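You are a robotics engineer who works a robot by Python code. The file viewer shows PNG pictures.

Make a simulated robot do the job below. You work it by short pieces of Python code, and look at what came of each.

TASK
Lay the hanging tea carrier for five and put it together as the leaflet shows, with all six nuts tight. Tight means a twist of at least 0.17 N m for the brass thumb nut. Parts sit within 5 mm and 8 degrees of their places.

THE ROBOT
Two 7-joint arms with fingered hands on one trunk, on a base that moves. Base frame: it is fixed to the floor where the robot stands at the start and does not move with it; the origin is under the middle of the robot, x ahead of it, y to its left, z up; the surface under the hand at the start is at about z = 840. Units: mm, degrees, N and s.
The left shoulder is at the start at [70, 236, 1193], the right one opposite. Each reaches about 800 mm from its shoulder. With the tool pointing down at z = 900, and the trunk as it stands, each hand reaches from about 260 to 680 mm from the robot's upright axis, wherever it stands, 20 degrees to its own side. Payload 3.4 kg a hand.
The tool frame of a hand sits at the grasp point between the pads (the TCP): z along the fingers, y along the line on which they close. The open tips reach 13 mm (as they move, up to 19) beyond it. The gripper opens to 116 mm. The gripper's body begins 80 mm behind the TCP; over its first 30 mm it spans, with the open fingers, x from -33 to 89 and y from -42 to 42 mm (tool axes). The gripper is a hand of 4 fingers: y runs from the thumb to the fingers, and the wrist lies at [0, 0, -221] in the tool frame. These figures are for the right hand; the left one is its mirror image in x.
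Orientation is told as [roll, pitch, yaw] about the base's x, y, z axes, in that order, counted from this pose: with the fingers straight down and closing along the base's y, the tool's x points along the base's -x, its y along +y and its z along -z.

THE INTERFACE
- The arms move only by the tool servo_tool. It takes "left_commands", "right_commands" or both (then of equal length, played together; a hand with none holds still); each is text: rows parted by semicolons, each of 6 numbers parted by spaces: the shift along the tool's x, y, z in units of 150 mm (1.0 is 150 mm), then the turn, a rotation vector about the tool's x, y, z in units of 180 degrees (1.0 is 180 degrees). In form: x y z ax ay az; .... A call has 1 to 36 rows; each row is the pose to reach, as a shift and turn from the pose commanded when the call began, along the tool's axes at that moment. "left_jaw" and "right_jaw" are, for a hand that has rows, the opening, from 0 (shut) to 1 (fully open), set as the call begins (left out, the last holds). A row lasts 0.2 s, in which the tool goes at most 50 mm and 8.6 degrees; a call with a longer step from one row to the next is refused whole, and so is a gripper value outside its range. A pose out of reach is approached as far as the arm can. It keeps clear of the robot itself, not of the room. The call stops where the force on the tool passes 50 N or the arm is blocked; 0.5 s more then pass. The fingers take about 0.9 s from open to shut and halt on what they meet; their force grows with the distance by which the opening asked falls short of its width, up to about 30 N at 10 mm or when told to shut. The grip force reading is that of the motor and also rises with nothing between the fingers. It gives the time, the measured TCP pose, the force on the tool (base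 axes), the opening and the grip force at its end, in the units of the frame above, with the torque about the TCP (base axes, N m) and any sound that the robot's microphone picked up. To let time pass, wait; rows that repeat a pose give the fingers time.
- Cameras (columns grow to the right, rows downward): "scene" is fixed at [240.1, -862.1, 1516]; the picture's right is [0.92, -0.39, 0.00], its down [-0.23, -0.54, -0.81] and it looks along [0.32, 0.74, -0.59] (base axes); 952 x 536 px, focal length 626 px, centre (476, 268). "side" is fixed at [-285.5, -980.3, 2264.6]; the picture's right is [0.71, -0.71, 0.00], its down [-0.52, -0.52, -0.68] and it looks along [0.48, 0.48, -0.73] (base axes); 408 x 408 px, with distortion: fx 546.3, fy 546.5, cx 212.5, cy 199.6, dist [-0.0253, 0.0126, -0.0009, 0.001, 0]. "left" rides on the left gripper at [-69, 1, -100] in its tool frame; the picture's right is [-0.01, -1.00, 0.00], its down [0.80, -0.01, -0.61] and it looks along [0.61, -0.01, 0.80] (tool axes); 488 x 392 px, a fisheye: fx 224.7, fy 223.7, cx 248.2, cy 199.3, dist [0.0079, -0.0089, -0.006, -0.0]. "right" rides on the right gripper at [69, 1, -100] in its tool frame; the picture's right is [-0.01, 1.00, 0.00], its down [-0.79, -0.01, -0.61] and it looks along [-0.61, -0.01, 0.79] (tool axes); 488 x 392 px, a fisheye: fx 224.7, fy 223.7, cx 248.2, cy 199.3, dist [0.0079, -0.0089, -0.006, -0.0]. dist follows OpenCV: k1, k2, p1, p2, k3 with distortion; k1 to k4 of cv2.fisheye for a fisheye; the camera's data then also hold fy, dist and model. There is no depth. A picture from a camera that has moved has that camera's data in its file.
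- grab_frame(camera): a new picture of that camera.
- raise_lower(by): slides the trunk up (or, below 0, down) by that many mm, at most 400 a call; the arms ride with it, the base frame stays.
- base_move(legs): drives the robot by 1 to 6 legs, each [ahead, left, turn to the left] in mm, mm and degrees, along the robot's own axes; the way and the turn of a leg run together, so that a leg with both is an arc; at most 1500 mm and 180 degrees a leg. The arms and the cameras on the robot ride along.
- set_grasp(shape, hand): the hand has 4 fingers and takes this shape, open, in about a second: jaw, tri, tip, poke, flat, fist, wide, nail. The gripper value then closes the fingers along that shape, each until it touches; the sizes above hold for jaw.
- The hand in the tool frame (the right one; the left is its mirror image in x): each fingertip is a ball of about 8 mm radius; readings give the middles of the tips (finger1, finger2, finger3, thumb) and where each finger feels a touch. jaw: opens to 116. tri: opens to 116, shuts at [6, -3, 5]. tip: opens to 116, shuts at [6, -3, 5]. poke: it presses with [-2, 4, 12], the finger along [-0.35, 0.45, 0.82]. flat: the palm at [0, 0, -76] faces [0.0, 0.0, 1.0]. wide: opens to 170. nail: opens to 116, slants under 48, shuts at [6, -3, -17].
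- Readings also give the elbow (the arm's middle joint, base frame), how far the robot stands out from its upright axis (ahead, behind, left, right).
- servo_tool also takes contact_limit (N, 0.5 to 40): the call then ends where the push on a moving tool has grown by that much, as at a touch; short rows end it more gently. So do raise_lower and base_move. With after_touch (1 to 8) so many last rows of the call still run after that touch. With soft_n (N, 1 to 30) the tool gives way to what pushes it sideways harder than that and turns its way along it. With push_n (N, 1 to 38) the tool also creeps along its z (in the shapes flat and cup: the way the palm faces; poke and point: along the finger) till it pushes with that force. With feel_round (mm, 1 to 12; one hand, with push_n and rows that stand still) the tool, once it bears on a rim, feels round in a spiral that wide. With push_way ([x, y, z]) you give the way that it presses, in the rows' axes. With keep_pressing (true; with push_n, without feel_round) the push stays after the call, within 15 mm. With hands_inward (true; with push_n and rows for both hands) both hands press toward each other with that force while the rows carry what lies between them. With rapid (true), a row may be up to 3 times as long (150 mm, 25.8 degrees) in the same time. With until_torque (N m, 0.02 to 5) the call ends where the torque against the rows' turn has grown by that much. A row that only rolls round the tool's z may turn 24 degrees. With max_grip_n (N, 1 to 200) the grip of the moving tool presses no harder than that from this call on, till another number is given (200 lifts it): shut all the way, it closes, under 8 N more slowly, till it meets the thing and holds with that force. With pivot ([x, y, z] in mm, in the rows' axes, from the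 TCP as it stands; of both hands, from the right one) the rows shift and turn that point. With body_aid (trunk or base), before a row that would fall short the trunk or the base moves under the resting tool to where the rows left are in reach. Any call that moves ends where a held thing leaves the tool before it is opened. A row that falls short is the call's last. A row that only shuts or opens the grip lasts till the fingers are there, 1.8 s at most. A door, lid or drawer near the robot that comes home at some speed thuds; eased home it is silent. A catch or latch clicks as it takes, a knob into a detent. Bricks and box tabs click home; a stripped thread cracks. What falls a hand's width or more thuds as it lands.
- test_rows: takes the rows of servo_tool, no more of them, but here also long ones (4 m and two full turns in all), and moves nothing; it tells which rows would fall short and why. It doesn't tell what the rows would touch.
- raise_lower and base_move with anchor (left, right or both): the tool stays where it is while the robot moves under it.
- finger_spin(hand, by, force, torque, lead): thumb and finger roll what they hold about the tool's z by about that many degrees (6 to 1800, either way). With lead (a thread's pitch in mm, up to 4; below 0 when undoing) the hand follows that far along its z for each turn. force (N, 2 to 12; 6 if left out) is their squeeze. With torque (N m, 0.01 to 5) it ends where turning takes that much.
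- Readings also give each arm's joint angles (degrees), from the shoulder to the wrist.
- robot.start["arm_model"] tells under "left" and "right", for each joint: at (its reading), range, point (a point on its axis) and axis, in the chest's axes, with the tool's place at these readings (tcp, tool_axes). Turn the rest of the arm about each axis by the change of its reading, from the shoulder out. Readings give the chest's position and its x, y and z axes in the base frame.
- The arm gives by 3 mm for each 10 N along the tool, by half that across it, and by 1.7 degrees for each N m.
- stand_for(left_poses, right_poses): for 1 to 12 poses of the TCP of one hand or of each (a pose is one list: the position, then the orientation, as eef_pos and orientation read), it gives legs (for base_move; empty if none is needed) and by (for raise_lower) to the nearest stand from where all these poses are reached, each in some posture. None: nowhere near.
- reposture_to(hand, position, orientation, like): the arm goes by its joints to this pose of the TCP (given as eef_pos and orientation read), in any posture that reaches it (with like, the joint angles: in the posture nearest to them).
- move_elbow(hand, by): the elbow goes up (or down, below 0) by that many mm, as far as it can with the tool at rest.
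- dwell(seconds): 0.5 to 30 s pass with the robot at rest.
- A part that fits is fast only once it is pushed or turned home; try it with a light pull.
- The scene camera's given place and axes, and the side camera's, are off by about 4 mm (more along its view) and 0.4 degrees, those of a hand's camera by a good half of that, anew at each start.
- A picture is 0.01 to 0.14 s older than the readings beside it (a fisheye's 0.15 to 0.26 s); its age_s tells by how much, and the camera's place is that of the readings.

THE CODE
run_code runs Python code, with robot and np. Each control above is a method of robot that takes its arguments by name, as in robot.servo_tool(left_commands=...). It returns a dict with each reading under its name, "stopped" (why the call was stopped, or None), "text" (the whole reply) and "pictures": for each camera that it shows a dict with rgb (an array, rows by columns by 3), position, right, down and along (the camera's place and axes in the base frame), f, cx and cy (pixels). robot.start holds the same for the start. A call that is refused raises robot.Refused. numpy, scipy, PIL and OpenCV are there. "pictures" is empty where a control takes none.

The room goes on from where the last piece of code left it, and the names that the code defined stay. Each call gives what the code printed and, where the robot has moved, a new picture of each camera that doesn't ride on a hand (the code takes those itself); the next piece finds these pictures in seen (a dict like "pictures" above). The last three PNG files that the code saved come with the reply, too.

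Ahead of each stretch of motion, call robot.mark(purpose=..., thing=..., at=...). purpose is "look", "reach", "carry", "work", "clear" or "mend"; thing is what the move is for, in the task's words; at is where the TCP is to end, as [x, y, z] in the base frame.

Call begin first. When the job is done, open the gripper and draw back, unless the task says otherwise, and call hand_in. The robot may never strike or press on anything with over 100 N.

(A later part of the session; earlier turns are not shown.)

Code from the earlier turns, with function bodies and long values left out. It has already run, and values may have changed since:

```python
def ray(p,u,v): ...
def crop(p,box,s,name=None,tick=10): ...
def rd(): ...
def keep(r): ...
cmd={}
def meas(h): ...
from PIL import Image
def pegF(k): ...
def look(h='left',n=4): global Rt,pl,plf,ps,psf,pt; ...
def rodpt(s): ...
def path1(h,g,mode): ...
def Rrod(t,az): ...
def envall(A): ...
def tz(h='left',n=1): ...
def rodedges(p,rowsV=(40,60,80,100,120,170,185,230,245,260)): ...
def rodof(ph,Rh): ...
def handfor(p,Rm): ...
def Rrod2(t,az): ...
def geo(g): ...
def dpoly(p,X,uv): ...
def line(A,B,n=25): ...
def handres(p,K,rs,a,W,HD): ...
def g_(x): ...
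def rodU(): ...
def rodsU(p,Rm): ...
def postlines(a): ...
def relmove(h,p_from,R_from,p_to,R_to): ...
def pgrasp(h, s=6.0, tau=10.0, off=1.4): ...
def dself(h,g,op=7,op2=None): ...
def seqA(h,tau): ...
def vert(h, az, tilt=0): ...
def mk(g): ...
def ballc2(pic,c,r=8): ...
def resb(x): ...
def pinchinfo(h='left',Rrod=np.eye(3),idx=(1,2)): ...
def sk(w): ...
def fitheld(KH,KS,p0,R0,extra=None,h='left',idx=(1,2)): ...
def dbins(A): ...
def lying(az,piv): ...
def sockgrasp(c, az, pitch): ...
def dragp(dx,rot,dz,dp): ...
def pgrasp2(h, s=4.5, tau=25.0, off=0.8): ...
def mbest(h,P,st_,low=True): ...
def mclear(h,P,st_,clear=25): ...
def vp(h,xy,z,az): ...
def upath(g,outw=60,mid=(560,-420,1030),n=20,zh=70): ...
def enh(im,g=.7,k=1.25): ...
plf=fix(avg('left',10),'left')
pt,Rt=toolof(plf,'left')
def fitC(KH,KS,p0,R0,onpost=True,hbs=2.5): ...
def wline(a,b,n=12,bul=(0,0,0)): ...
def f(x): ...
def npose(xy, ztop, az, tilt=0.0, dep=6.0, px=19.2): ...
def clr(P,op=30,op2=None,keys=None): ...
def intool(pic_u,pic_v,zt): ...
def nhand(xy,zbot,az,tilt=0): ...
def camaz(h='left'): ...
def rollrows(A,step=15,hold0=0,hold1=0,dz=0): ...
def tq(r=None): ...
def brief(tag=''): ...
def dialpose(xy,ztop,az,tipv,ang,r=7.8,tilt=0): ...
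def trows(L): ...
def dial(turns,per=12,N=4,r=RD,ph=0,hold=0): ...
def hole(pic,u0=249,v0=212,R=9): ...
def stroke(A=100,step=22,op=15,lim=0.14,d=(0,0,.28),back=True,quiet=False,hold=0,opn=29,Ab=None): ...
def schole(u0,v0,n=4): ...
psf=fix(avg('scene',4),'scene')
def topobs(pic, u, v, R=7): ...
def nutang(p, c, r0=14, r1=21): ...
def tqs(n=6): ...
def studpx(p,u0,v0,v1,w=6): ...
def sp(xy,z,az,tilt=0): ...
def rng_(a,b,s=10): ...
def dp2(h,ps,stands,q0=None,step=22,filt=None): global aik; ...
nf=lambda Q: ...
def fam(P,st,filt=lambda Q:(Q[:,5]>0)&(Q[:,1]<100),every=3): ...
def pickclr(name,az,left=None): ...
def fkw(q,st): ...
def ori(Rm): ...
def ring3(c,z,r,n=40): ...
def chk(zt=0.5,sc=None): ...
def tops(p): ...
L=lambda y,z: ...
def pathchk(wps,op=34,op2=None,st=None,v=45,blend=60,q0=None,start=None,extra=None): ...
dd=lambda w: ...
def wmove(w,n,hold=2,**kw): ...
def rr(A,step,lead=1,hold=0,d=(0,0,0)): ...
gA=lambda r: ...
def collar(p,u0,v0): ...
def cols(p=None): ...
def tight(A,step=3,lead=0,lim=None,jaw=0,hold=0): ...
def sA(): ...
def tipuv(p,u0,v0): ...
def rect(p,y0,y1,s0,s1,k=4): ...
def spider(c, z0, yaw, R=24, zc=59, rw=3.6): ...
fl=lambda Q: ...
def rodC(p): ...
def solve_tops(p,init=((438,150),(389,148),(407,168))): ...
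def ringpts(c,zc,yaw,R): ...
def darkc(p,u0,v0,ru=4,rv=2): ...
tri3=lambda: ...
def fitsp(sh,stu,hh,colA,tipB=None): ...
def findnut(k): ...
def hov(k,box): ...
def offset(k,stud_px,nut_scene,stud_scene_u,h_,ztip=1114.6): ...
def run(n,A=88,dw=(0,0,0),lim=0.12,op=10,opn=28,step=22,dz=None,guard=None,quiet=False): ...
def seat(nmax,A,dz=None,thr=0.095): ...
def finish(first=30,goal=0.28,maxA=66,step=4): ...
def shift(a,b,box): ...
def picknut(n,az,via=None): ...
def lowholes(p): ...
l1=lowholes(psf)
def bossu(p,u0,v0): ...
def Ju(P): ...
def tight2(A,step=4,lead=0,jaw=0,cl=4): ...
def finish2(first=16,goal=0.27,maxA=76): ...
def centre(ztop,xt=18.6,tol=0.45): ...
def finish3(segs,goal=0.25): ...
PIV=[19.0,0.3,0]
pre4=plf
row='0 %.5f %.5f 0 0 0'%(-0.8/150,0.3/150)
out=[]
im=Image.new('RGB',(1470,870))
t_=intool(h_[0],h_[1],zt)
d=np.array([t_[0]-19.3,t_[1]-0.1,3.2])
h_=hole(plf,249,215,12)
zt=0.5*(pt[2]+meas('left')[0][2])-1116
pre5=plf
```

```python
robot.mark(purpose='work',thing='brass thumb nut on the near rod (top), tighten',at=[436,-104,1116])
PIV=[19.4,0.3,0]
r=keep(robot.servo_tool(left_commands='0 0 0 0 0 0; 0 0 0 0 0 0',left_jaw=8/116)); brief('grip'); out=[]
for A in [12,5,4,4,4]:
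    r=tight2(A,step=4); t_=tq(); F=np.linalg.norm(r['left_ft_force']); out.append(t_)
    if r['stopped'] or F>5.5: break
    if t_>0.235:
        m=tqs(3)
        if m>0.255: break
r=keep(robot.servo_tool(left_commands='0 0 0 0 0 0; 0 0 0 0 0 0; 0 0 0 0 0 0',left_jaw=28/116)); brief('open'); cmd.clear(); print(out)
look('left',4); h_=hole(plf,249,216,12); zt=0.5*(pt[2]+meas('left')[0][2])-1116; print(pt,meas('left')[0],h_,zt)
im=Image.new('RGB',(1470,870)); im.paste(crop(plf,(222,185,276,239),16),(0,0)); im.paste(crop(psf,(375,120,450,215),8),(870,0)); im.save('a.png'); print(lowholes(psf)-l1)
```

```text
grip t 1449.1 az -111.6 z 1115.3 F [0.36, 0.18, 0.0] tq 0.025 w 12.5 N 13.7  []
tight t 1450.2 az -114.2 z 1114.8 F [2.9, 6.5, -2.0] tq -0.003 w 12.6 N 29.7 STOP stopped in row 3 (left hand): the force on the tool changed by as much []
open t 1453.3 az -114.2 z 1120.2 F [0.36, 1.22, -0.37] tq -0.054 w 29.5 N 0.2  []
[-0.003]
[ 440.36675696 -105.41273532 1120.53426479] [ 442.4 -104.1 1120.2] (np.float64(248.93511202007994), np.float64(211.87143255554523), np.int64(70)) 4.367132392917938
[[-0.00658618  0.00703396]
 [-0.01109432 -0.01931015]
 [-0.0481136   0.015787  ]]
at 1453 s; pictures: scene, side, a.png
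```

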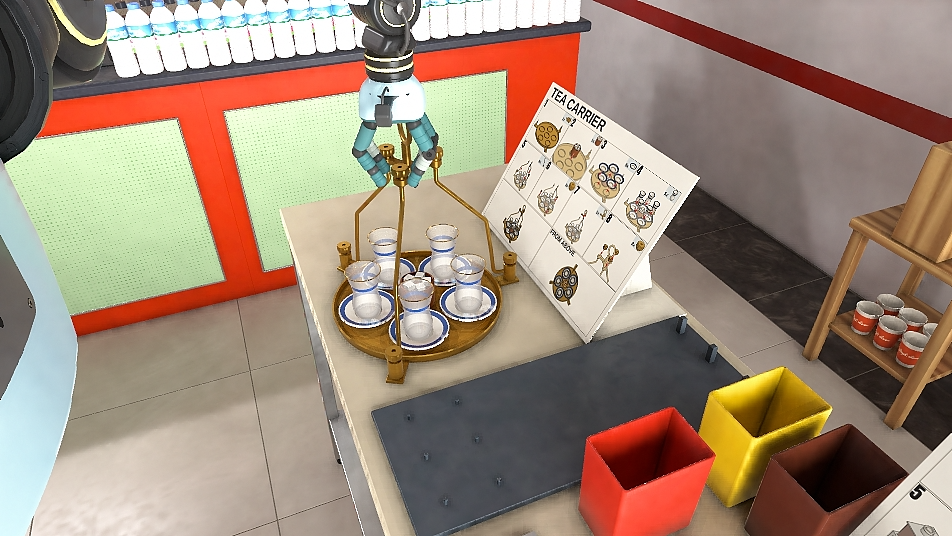

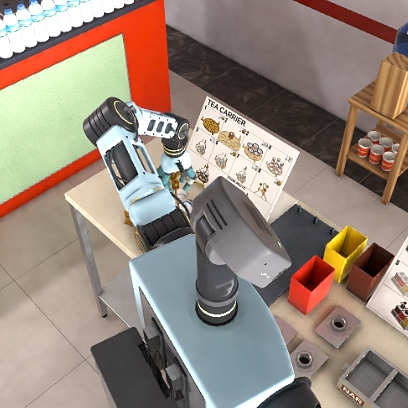

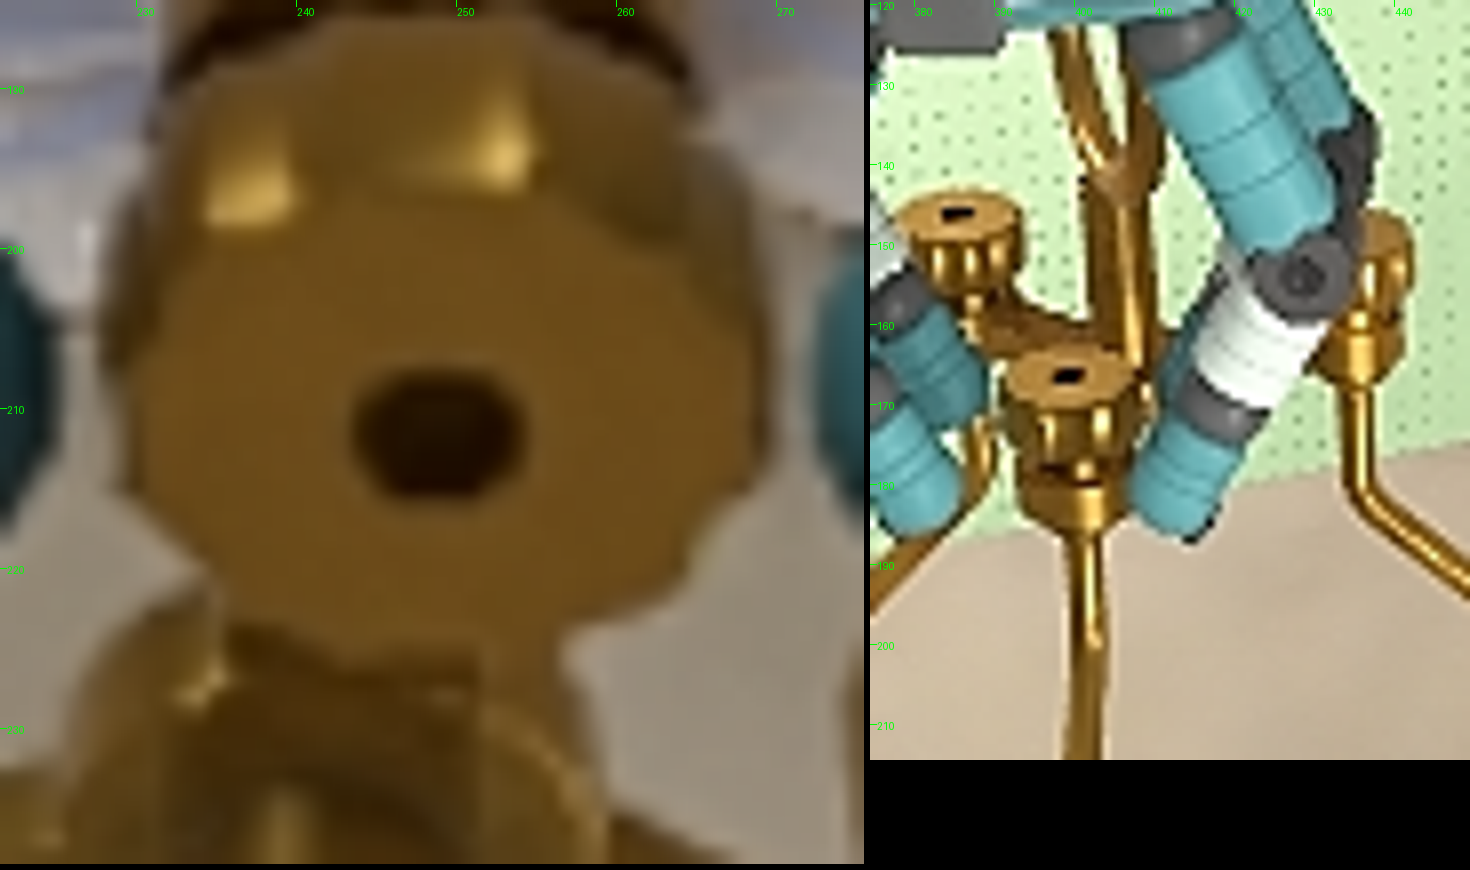

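```python
robot.mark(purpose='mend',thing='brass thumb nut on the near rod (top): new grip in the flutes',at=[441,-107,1116])
t_=intool(h_[0],h_[1],zt); print(t_)
d=np.array([t_[0]-19.0,t_[1]-0.1,1.6]); print(d)
r=keep(robot.servo_tool(left_commands='; '.join(['%.5f %.5f %.5f 0 0 0'%tuple(d/150)]*5))); cmd.clear(); brief('shift')
look('left',4); h_=hole(plf,249,215,12); zt=0.5*(pt[2]+meas('left')[0][2])-1116; print(pt,meas('left')[0],h_,zt,intool(h_[0],h_[1],zt))
crop(plf,(222,185,276,239),16).save('a.png'); pre6=plf
```

```text
[19.46034098  0.13514392  4.36713239]
[0.46034098 0.03514392 1.6       ]
shift t 1455.2 az -114.2 z 1117.3 F [0.1, 0.05, -0.21] tq -0.009 w 29.5 N 0.0  []
[ 440.35289311 -106.6423428  1115.79257584] [ 439.9 -106.5 1117.3] (np.float64(247.4642527249215), np.float64(214.41686680214298), np.int64(68)) 0.5462879182218785 [18.1540504   1.035443    0.54628792]
at 1455 s; pictures: scene, side, a.png
```

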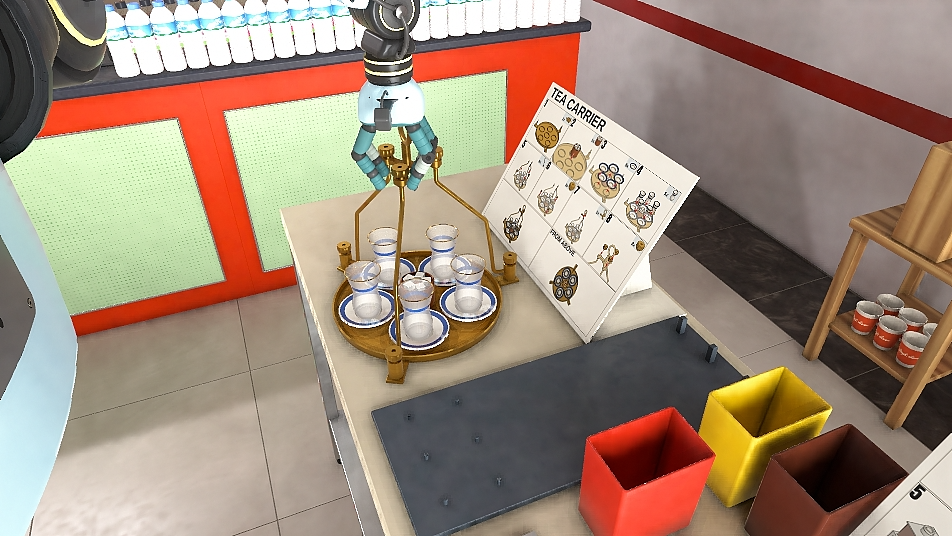

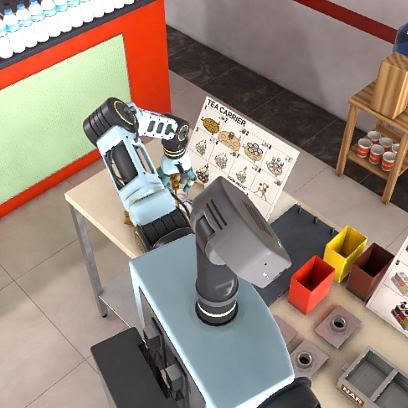

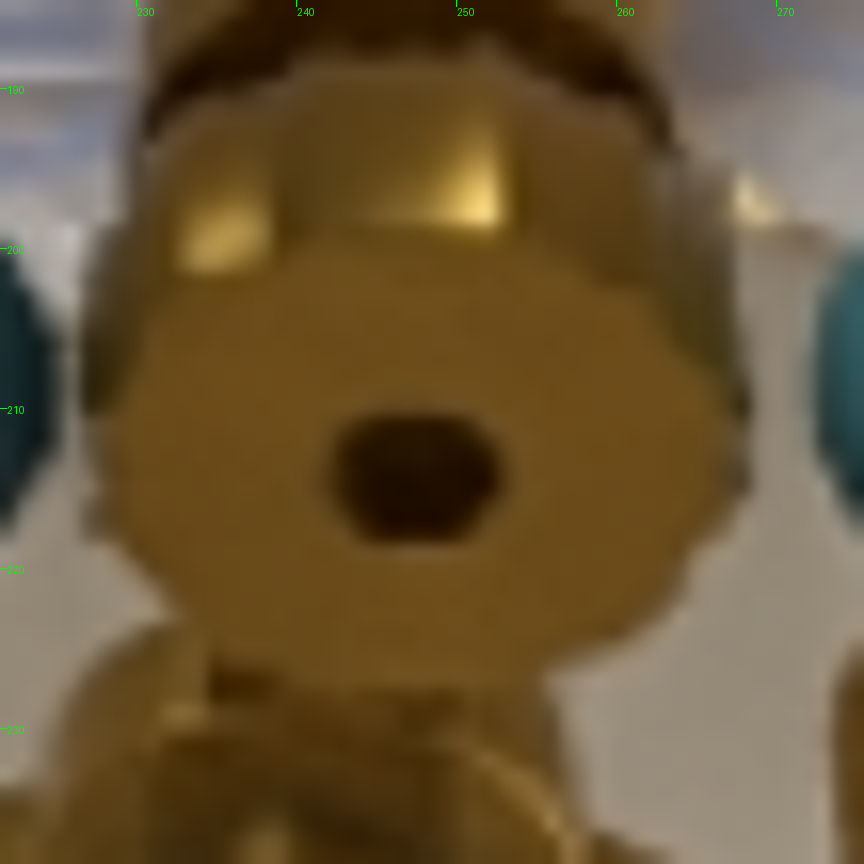

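```python
row='%.5f %.5f %.5f 0 0 0'%(-0.7/150,0.7/150,0.5/150)
r=keep(robot.servo_tool(left_commands='; '.join([row]*3),left_jaw=5/116)); cmd.clear(); brief('grip')
print(r['left_fingertips'],r.get('left_touch'),r['left_eef_pos'])
if np.linalg.norm(r.get('left_mean force',r['left_ft_force']))>7:
    r=keep(robot.servo_tool(left_commands='0 0 0 0 0 0; 0 0 0 0 0 0',left_jaw=28/116)); brief('open')
look('left',2); h_=hole(plf,249,215,12); print(h_,pt)
```

```text
grip t 1456.4 az -114.0 z 1115.0 F [1.48, 3.19, -0.55] tq -0.01 w 19.1 N 29.9  []
[[-18.7, 2.1, -1.9], [18.9, 15.4, 3.2], [18.5, -15.8, 3.2], [-19.3, -7.9, 0.1]] [None, [17.1, 11.7, 3.1], [17.5, -10.8, 3.2], None] [442.4, -104.9, 1115.0]
(np.float64(248.9062969266193), np.float64(213.5706276904595), np.int64(71)) [ 442.06875725 -105.15122239 1114.62847713]
at 1459 s; pictures: scene, side
```

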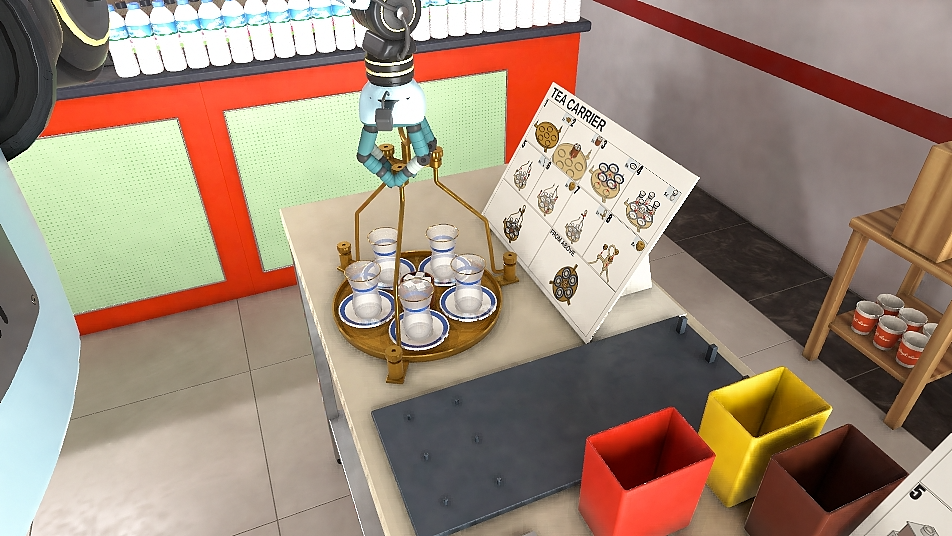

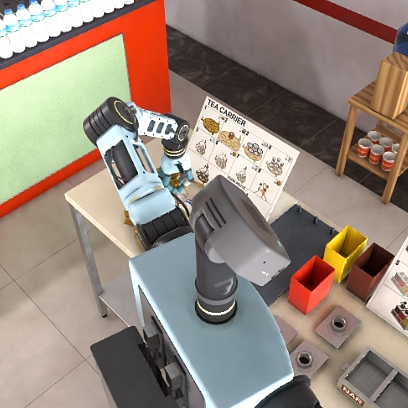

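```python
r=keep(robot.dwell(seconds=0.5)); brief('dwell'); print(r['left_fingertips'],r.get('left_touch'),r['left_eef_pos'])
if np.linalg.norm(r['left_mean force'])>7:
    r=keep(robot.servo_tool(left_commands='0 0 0 0 0 0; 0 0 0 0 0 0',left_jaw=28/116)); brief('open')
look('left',2); h_=hole(plf,249,215,12); print(h_,pt); crop(plf,(208,170,288,250),10).save('a.png')
```

```text
dwell t 1461.9 az -114.0 z 1115.1 F [2.55, 5.71, -1.85] tq 0.048 w 19.1 N 30.1  []
[[-18.7, 2.1, -1.9], [18.9, 15.4, 3.2], [18.5, -15.8, 3.2], [-19.3, -7.9, 0.1]] [None, [17.1, 12.2, 2.7], [17.2, -11.3, 4.1], None] [442.5, -104.8, 1115.1]
(np.float64(248.9309682635941), np.float64(213.21538306044067), np.int64(68)) [ 442.17555835 -104.9400297  1114.63751344]
at 1465 s; pictures: scene, side, a.png
```

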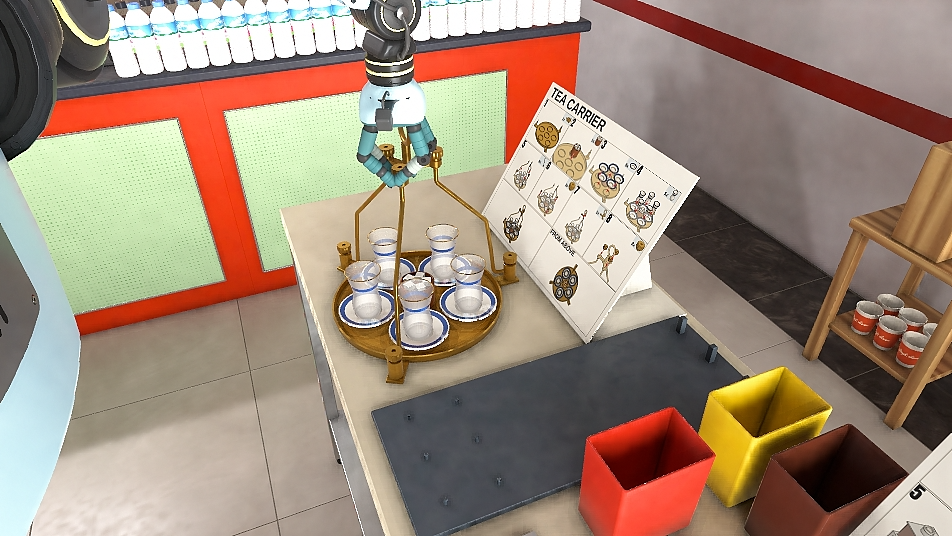

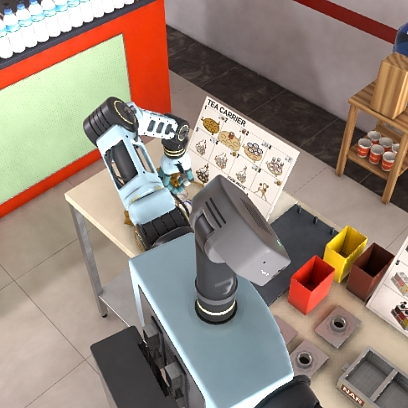

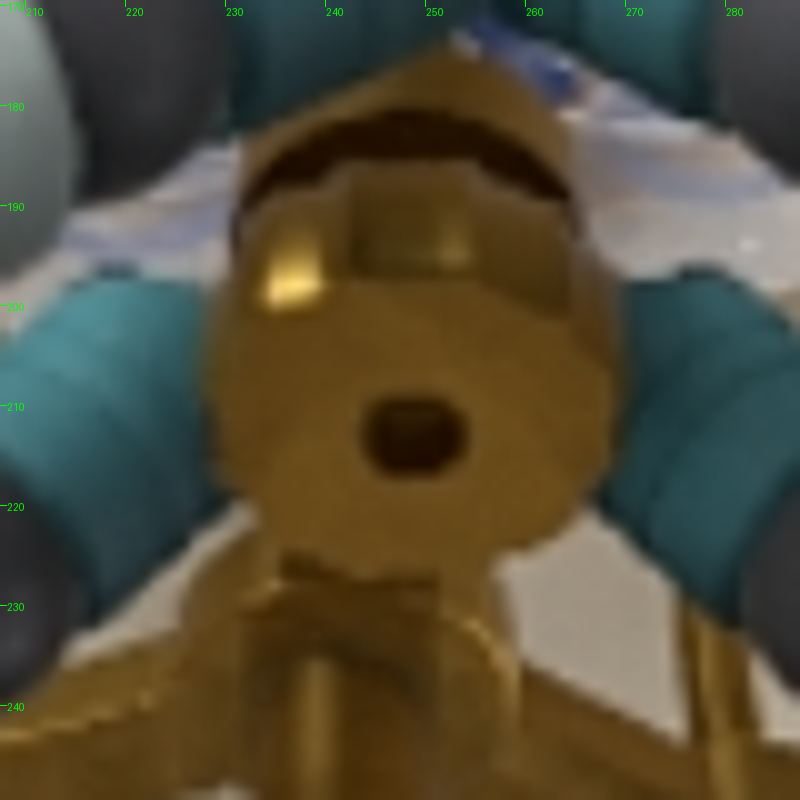

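```python
robot.mark(purpose='mend',thing='brass thumb nut on the near rod (top): grip on its middle',at=[440,-109,1116])
rows='0 0 0 0 0 0; 0 0 0 0 0 0; '+'; '.join(['%.5f 0 %.5f 0 0 0'%(-2.3/150,-0.3/150)]*4)
r=keep(robot.servo_tool(left_commands=rows,left_jaw=27/116)); cmd.clear(); brief('open')
look('left',4); h_=hole(plf,249,217,12); zt=0.5*(pt[2]+meas('left')[0][2])-1116; print(pt,meas('left')[0],h_,zt,intool(h_[0],h_[1],zt)); print(lowholes(psf)-l1)
im=Image.new('RGB',(1470,870)); im.paste(crop(plf,(222,185,276,239),16),(0,0)); im.paste(crop(psf,(375,120,450,215),8),(870,0)); im.save('a.png')
```

```text
open t 1468.0 az -114.2 z 1116.7 F [-0.06, -0.17, 0.16] tq 0.0 w 27.1 N 0.1  []
[ 439.31498477 -108.87764803 1116.25149512] [ 439.3 -109.7 1116.7] (np.float64(248.83308210230126), np.float64(217.34488996080796), np.int64(65)) 0.4757475576868728 [20.39858197  0.21281117  0.47574756]
[[-0.02288919 -0.00113545]
 [-0.03234767 -0.00664131]
 [-0.06114218  0.01325978]]
at 1468 s; pictures: scene, side, a.png
```

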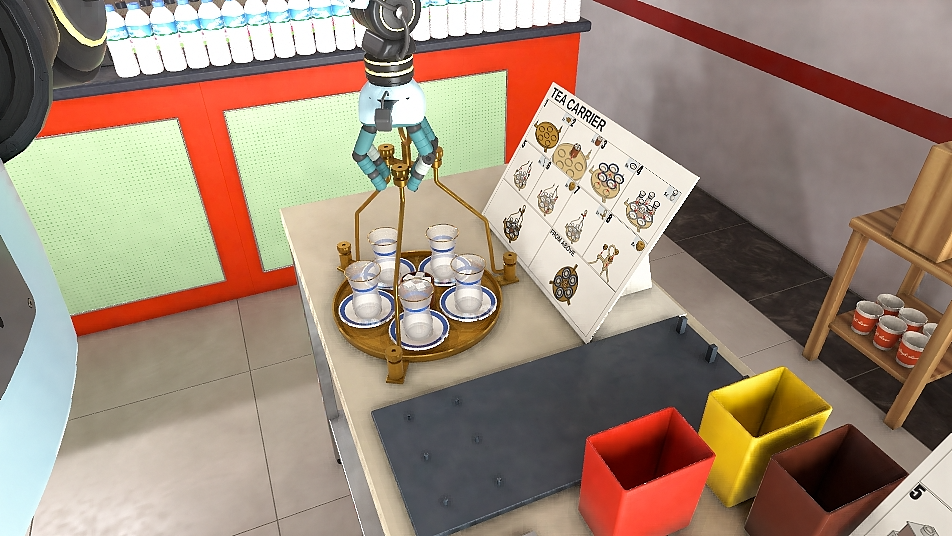

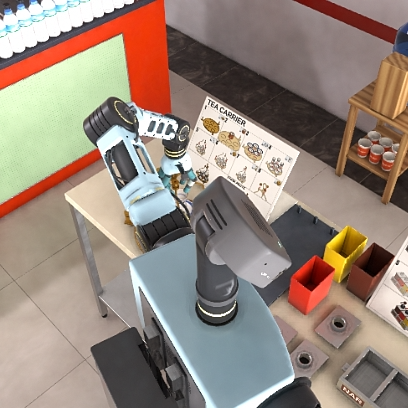

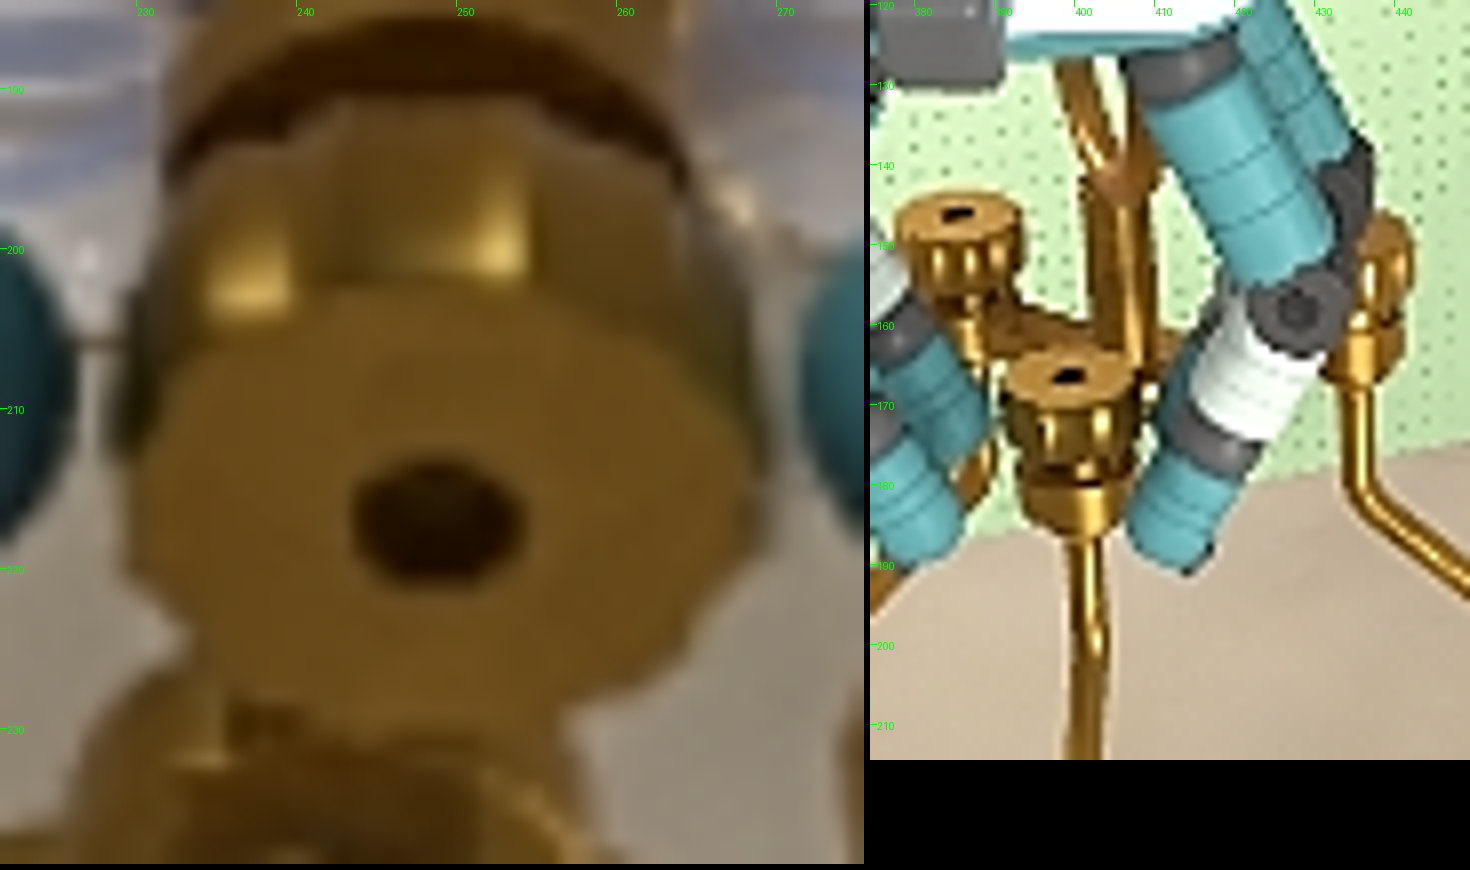

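```python
robot.mark(purpose='work',thing='brass thumb nut on the near rod (top), tighten',at=[434,-105,1116])
PIV=[19.8,0.3,0]
def tinfo():
    r=rd(); Rm=meas('left')[1]; F=np.array(r.get('left_mean force',r['left_ft_force'])); t=r.get('left_touch')
    print('   Ftool',(Rm.T@F).round(1),'tips',r['left_fingertips'][1:3],'touch',t[1:3] if t else None,r['left_eef_pos'])
    return Rm.T@F
r=keep(robot.servo_tool(left_commands='0 0 0 0 0 0; 0 0 0 0 0 0',left_jaw=8/116)); brief('grip'); Ft=tinfo(); out=[]
for A in [10,5,4,4,4]:
    r=tight2(A,step=4,cl=5); t_=tq(); Ft=tinfo(); out.append(t_)
    if r['stopped'] or np.linalg.norm(Ft)>6: break
    if t_>0.235:
        m=tqs(2)
        if m>0.25: break
r=keep(robot.servo_tool(left_commands='0 0 0 0 0 0; 0 0 0 0 0 0; 0 0 0 0 0 0',left_jaw=28/116)); brief('open'); cmd.clear(); print(out)
look('left',4); h_=hole(plf,249,216,12); zt=0.5*(pt[2]+meas('left')[0][2])-1116; print(pt,meas('left')[0],h_,zt)
im=Image.new('RGB',(1470,870)); im.paste(crop(plf,(222,185,276,239),16),(0,0)); im.paste(crop(psf,(375,120,450,215),8),(870,0)); im.save('a.png'); print(lowholes(psf)-l1)
```

```text
grip t 1473.4 az -114.2 z 1116.4 F [-1.42, -2.0, -1.06] tq -0.009 w 15.5 N 22.7  []
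   Ftool [-2.4 -0.5  1.1] tips [[18.6, 17.3, 3.2], [18.9, -16.5, 3.9]] touch [[19.4, 12.2, 4.2], [20.2, -11.8, 3.5]] [438.0, -110.2, 1116.4]
tight t 1474.9 az -123.5 z 1117.2 F [-3.2, -5.2, -0.8] tq 0.166 w 15.6 N 29.4  []
   Ftool [-6.1  0.2  0.8] tips [[19.7, 15.2, 4.0], [18.9, -15.8, 3.7]] touch [[20.0, 10.5, 4.0], [20.7, -11.3, 4.3]] [434.7, -112.5, 1117.2]
open t 1478.0 az -124.0 z 1121.0 F [-0.97, -1.26, 0.07] tq -0.011 w 28.1 N 0.0  []
[0.166]
[ 435.45063352 -108.40898304 1120.81091883] [ 435.3 -109.6 1121. ] (np.float64(248.56729852801016), np.float64(220.9143280737054), np.int64(59)) 4.905459415282621
[[-0.01481274  0.00591305]
 [-0.00574193 -0.01913756]
 [-0.04474749  0.00300306]]
at 1478 s; pictures: scene, side, a.png
```

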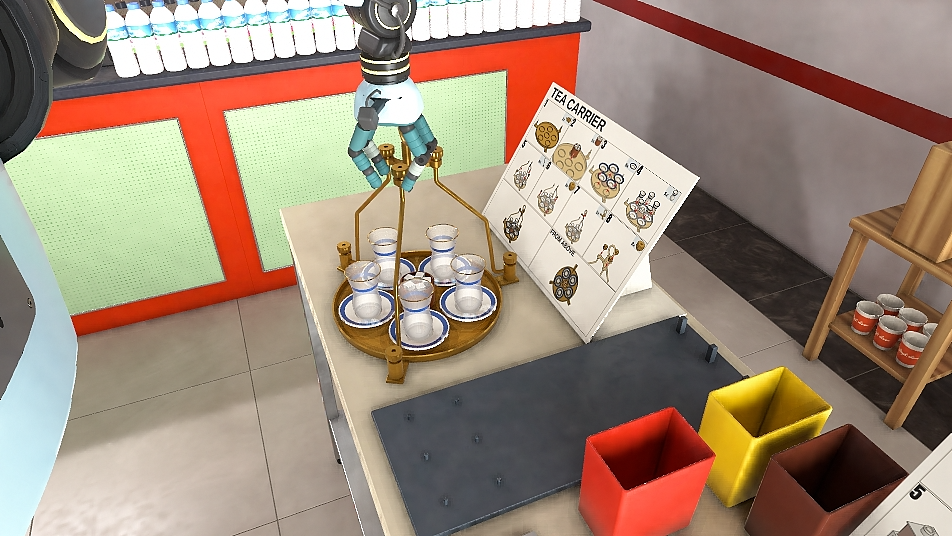

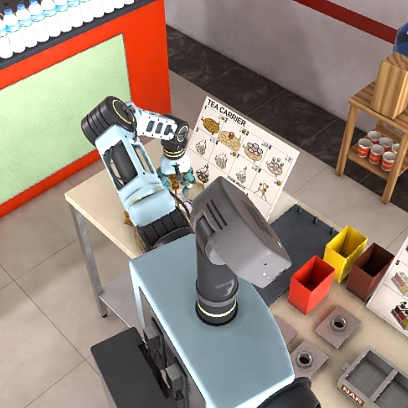

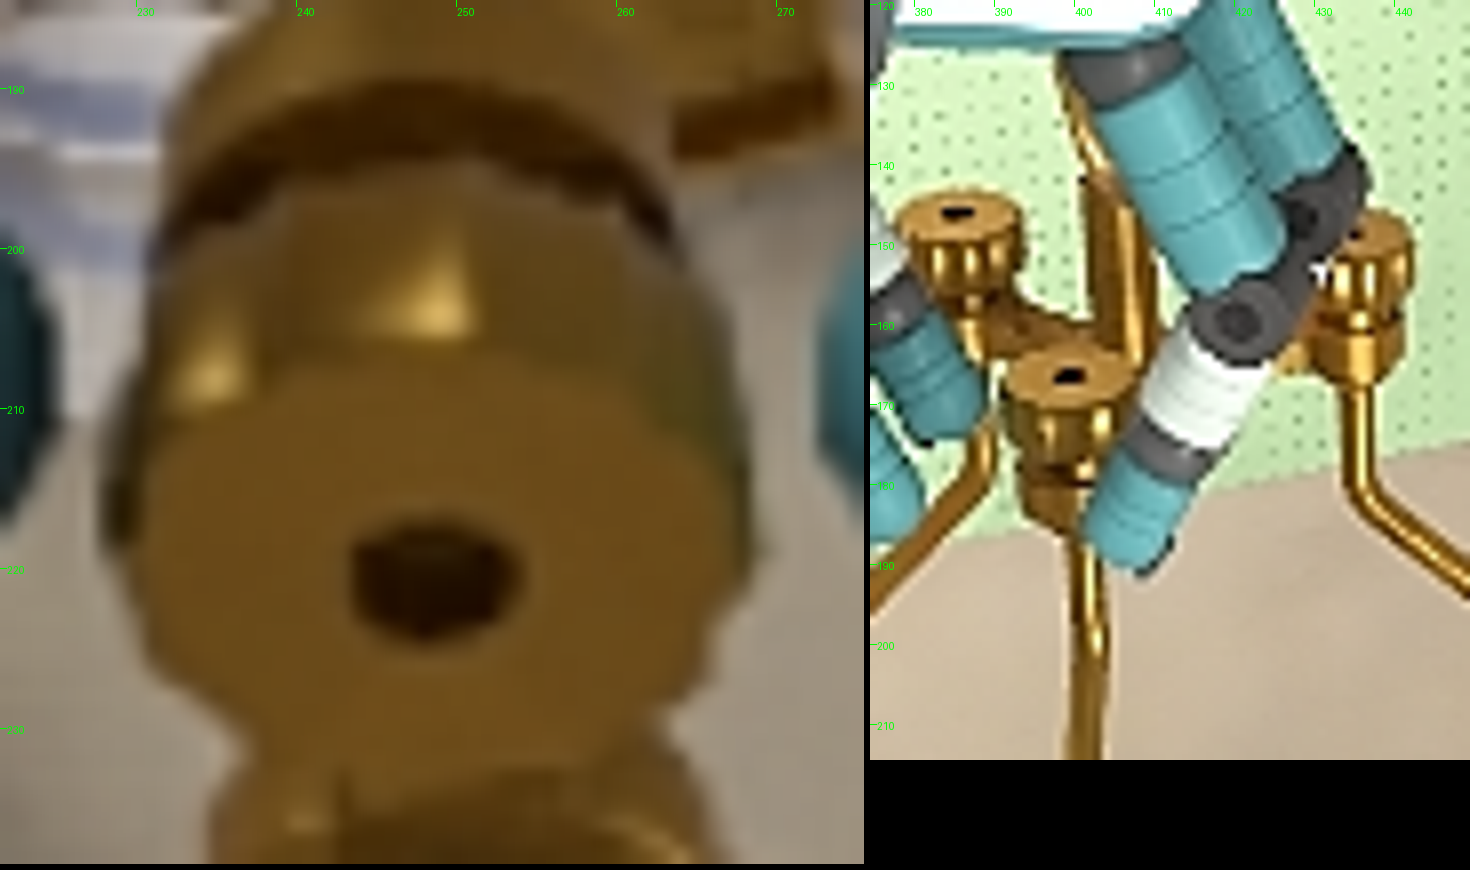

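```python
look('left',2); h_=hole(plf,249,219,12); print(pt,meas('left')[0],rd()['left_orientation'],h_)
for z in (0,2,5): print(z,intool(h_[0],h_[1],z))
o,d=ray(plf,h_[0],h_[1]); print('world at 1116',o+d*(1116-o[2])/d[2])
for P,nm in ((pre4,'4'),(pre5,'5'),(pre6,'6')):
    hh=hole(P,249,216,12); o,d=ray(P,hh[0],hh[1]); print(nm,o+d*(1116-o[2])/d[2])
print(rd()['text'])
crop(plf,(188,150,308,270),7).save('a.png')
```

```text
[ 435.45063352 -108.40898304 1120.81091883] [ 435.3 -109.6 1121. ] [-0.1, 0.8, -124.0] (np.float64(248.57015757315898), np.float64(220.91467467038268), np.int64(59))
0 [22.84805734  0.34604339  0.        ]
2 [24.70925661  0.31548751  2.        ]
5 [27.50105552  0.26965369  5.        ]
world at 1116 [ 451.17959817  -85.68238508 1116.        ]
4 [ 448.47539634  -90.01072723 1116.        ]
5 [ 448.93052715  -89.20930381 1116.        ]
6 [ 448.52971748  -91.10015948 1116.        ]
time: 1478.0
left_eef_pos: [435.3, -109.6, 1121.0]
left_orientation: [-0.1, 0.8, -124.0]
left_ft_force: [0.1, -0.4, 0.7]
left_mean force: [-0.97, -1.26, 0.07]
left_wrist_torque: [0.01, 0.01, -0.01]
left_grip_width: 28.1
left_finger_force: 0.0
left_shape: tip
left_fingertips: [[-19.5, 22.3, 4.7], [19.0, 22.2, 3.7], [18.5, -22.2, 4.4], [-18.9, -21.5, 3.0]]
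left_joint angles: [9.0, 114.5, -55.2, 90.7, -58.7, 48.7, 135.8]
left_elbow: [201.7, -180.6, 1529.8]
right_eef_pos: [299.3, -1008.5, 1427.2]
right_orientation: [0.0, 0.2, -15.2]
right_ft_force: [-0.4, 0.1, 0.7]
right_mean force: [-0.07, -0.05, -0.1]
right_wrist_torque: [-0.02, 0.02, 0.0]
right_grip_width: 0.0
right_finger_force: 0.1
right_shape: flat
right_fingertips: [[19.3, 33.9, 15.5], [-19.1, 10.2, 13.0], [-19.5, -10.1, 13.5], [19.1, 26.0, -1.1]]
right_joint angles: [-5.3, 133.7, 26.5, 109.9, -43.2, 89.4, 122.5]
right_elbow: [-1.0, -1078.7, 1632.4]
left joints allow a turn about the tool's z of: [310.0, -100.0]
trunk travel left (down, up): [-942.0, -2.0]
robot x, y, heading: [7.5, -641.8, -15.3]
stands out: [432.0, 263.0, 671.0, 501.0]
chest position: [6.1, -640.0, 1435.7]
chest axes: [[0.9654, -0.2608, -0.0014], [0.2608, 0.9654, -0.0008], [0.0015, 0.0004, 1.0]]
stops so far: 1
at 1478 s; pictures: a.png
```

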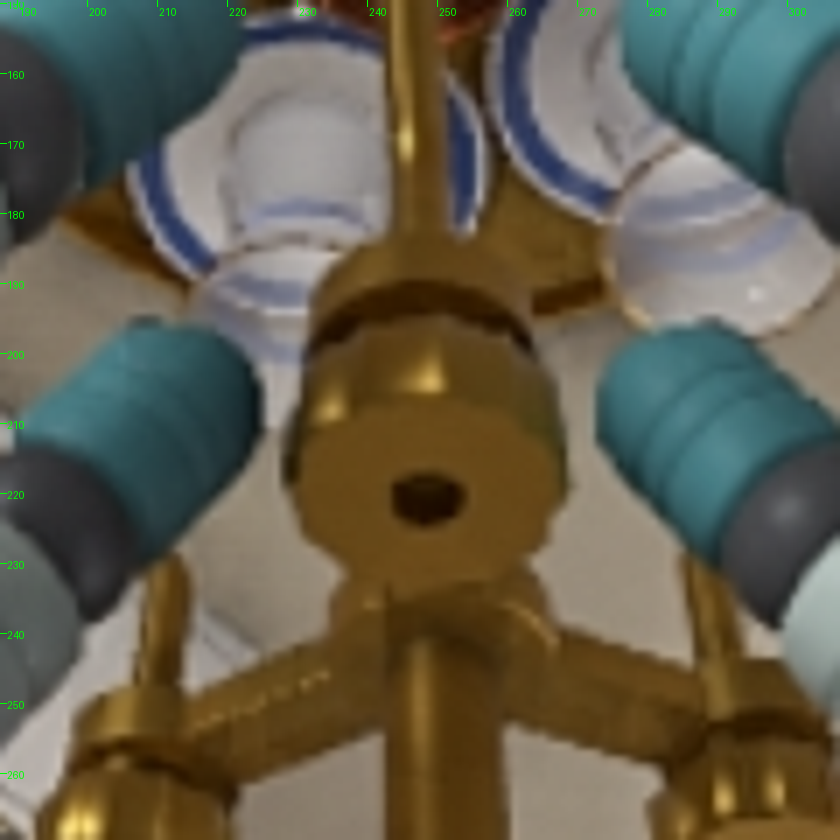

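```python
robot.mark(purpose='mend',thing='brass thumb nut on the near rod (top): grip on its middle',at=[441,-108.5,1116])
Rm=meas('left')[1]; p0=0.5*(pt+meas('left')[0]); nutw=np.array([448.4,-90.2,1116.0]); tn=Rm.T@(nutw-p0); print(tn)
d=np.array([tn[0]-19.9-0.8,tn[1]-0.2,2.2]); print(d)
PIV=[19.9,0.2,0]
r=keep(robot.servo_tool(left_commands=rr(-11,4,lead=0,hold=4,d=d),pivot=PIV)); cmd.clear(); brief('turn open')
look('left',4); h_=hole(plf,249,217,12); zt=0.5*(pt[2]+meas('left')[0][2])-1116; print(pt,meas('left')[0],rd()['left_orientation'],h_,zt,intool(h_[0],h_[1],zt))
crop(plf,(222,185,276,239),16).save('a.png')
```

```text
[22.80221997  0.29173132  5.22383616]
[2.10221997 0.09173132 2.2       ]
turn open t 1480.5 az -113.2 z 1114.7 F [-0.15, 0.03, -0.04] tq -0.013 w 28.1 N 0.1  []
[ 441.15237763 -108.38166575 1113.84216334] [ 440.4 -108.9 1114.7] [-0.3, 0.2, -113.2] (np.float64(249.39131220084892), np.float64(216.73214124446852), np.int64(63)) -1.728918329984026 [17.93312458 -0.06665154 -1.72891833]
at 1480 s; pictures: scene, side, a.png
```

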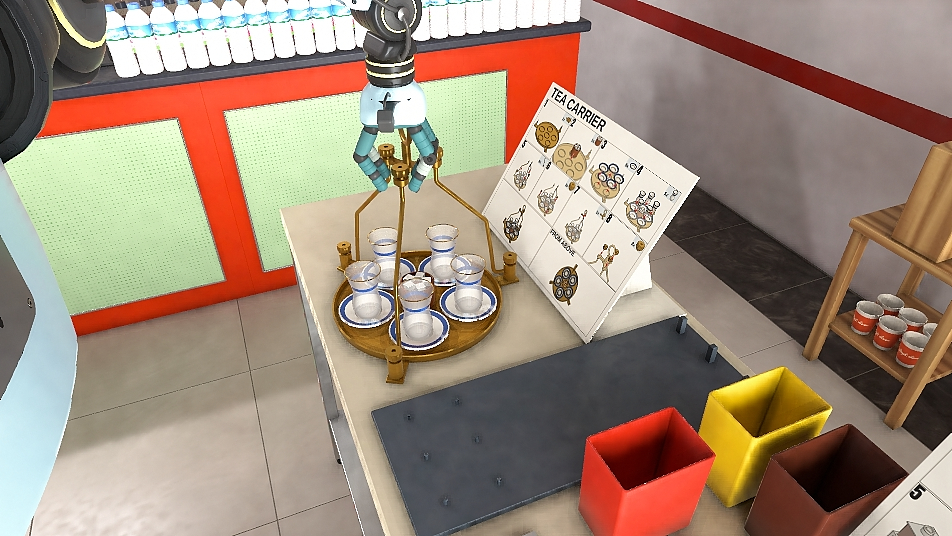

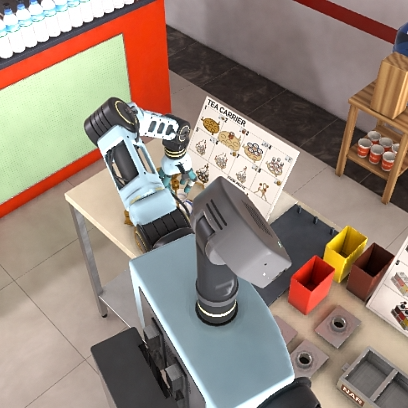

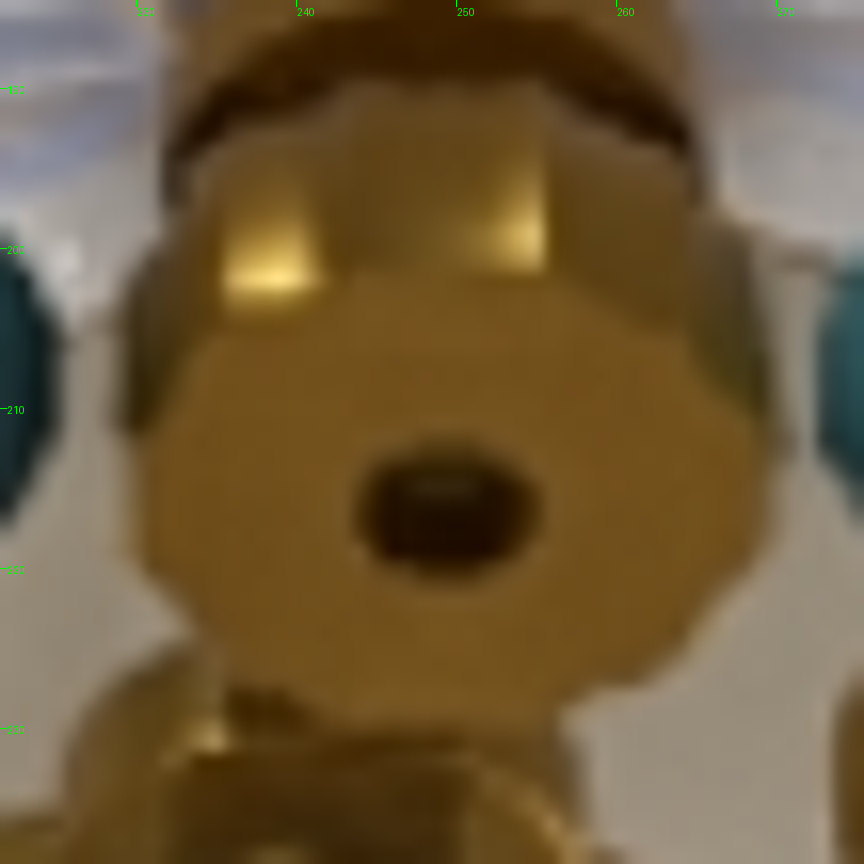

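```python
robot.mark(purpose='work',thing='brass thumb nut on the near rod (top), tighten',at=[434,-105,1116])
d=np.array([-0.9,-0.1,-1.0])
r=keep(robot.servo_tool(left_commands='; '.join(['%.5f %.5f %.5f 0 0 0'%tuple(d/150)]*4))); cmd.clear(); brief('shift')
look('left',2); h_=hole(plf,249,217,12); zt=0.5*(pt[2]+meas('left')[0][2])-1116; p0=0.5*(pt+meas('left')[0])
xc=intool(h_[0],h_[1],zt)[0]; xr=(meas('left')[1].T@(np.array([448.5,-90.2,1116])-p0))[0]; print(h_,zt,'x cam',xc,'x read',xr); pre8=plf
if 19.2<=0.5*(xc+xr)<=20.5:
    r=keep(robot.servo_tool(left_commands='0 0 0 0 0 0; 0 0 0 0 0 0',left_jaw=8/116)); brief('grip'); Ft=tinfo(); out=[]
    for A in [16,5,4]:
        r=tight2(A,step=5.4,cl=7.5); t_=tq(); Ft=tinfo(); out.append(t_)
        if r['stopped'] or np.linalg.norm(Ft[:2])>8 or t_>0.25: break
    if not r['stopped'] and np.linalg.norm(Ft[:2])<7: tqs(2)
    r=keep(robot.servo_tool(left_commands='; '.join(['0 0 0 0 0 0']*4),left_jaw=28/116)); brief('open'); cmd.clear(); print(out)
    look('left',4); h_=hole(plf,249,216,12); print(pt,meas('left')[0],h_)
im=Image.new('RGB',(1470,870)); im.paste(crop(plf,(222,185,276,239),16),(0,0)); im.paste(crop(psf,(375,120,450,215),8),(870,0)); im.save('a.png'); print(lowholes(psf)-l1)
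```

```text
shift t 1481.3 az -113.2 z 1116.1 F [0.08, -0.13, 0.23] tq 0.012 w 28.1 N 0.1  []
(np.float64(249.61525018395878), np.float64(218.06843267108167), np.int64(63)) -0.4313978231157307 x cam 20.152945864261824 x read 19.546238676444883
grip t 1486.7 az -113.2 z 1114.9 F [-0.35, 1.6, -0.47] tq 0.001 w 14.5 N 19.1  []
   Ftool [ 1.3 -0.9  0.5] tips [[18.6, 17.3, 5.3], [18.8, -17.4, 4.6]] touch [[16.4, 13.3, 4.7], [18.4, -12.9, 5.1]] [441.8, -107.7, 1114.9]
tight t 1488.4 az -129.0 z 1114.8 F [0.4, 1.5, -1.7] tq 0.017 w 13.7 N 29.8  []
   Ftool [ 1.4 -0.6  1.7] tips [[19.0, 16.6, 3.8], [19.1, -16.6, 5.4]] touch [[19.3, 11.6, 4.9], [17.9, -10.7, 5.4]] [436.6, -105.0, 1114.8]
tight t 1489.6 az -133.8 z 1116.0 F [-0.1, 1.2, -0.7] tq 0.142 w 13.6 N 29.9  []
   Ftool [ 0.8 -0.9  0.7] tips [[18.4, 15.7, 3.6], [19.1, -16.6, 5.4]] touch [[19.3, 11.8, 3.7], [18.2, -10.9, 5.3]] [436.4, -105.8, 1116.0]
tight t 1490.7 az -137.6 z 1115.5 F [-0.4, 0.2, -0.3] tq 0.202 w 13.6 N 29.6  []
   Ftool [-0.2 -0.4  0.3] tips [[18.4, 15.7, 3.6], [19.1, -16.6, 5.4]] touch [[18.4, 11.9, 4.5], [18.8, -10.4, 5.6]] [434.8, -103.7, 1115.5]
tq [0.177, 0.124] mean 0.150 F [-0.65, 0.53, -0.28] w 13.6 30.2 [[-18.6, 3.9, -0.7], [18.4, 15.7, 3.6], [19.1, -16.6, 5.4], [-18.9, -5.5, -0.5]]
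open t 1494.5 az -138.0 z 1115.6 F [-0.24, 0.18, 0.02] tq 0.014 w 28.2 N 0.0  []
[0.017, 0.142, 0.202]
[ 433.15658351 -103.47501163 1114.21572096] [ 435.  -103.8 1115.6] (np.float64(249.32948207171316), np.float64(218.24661354581673), np.int64(69))
[[-0.01646394  0.00087324]
 [-0.00533575 -0.01178131]
 [-0.05674337  0.00801095]]
at 1495 s; pictures: scene, side, a.png
```

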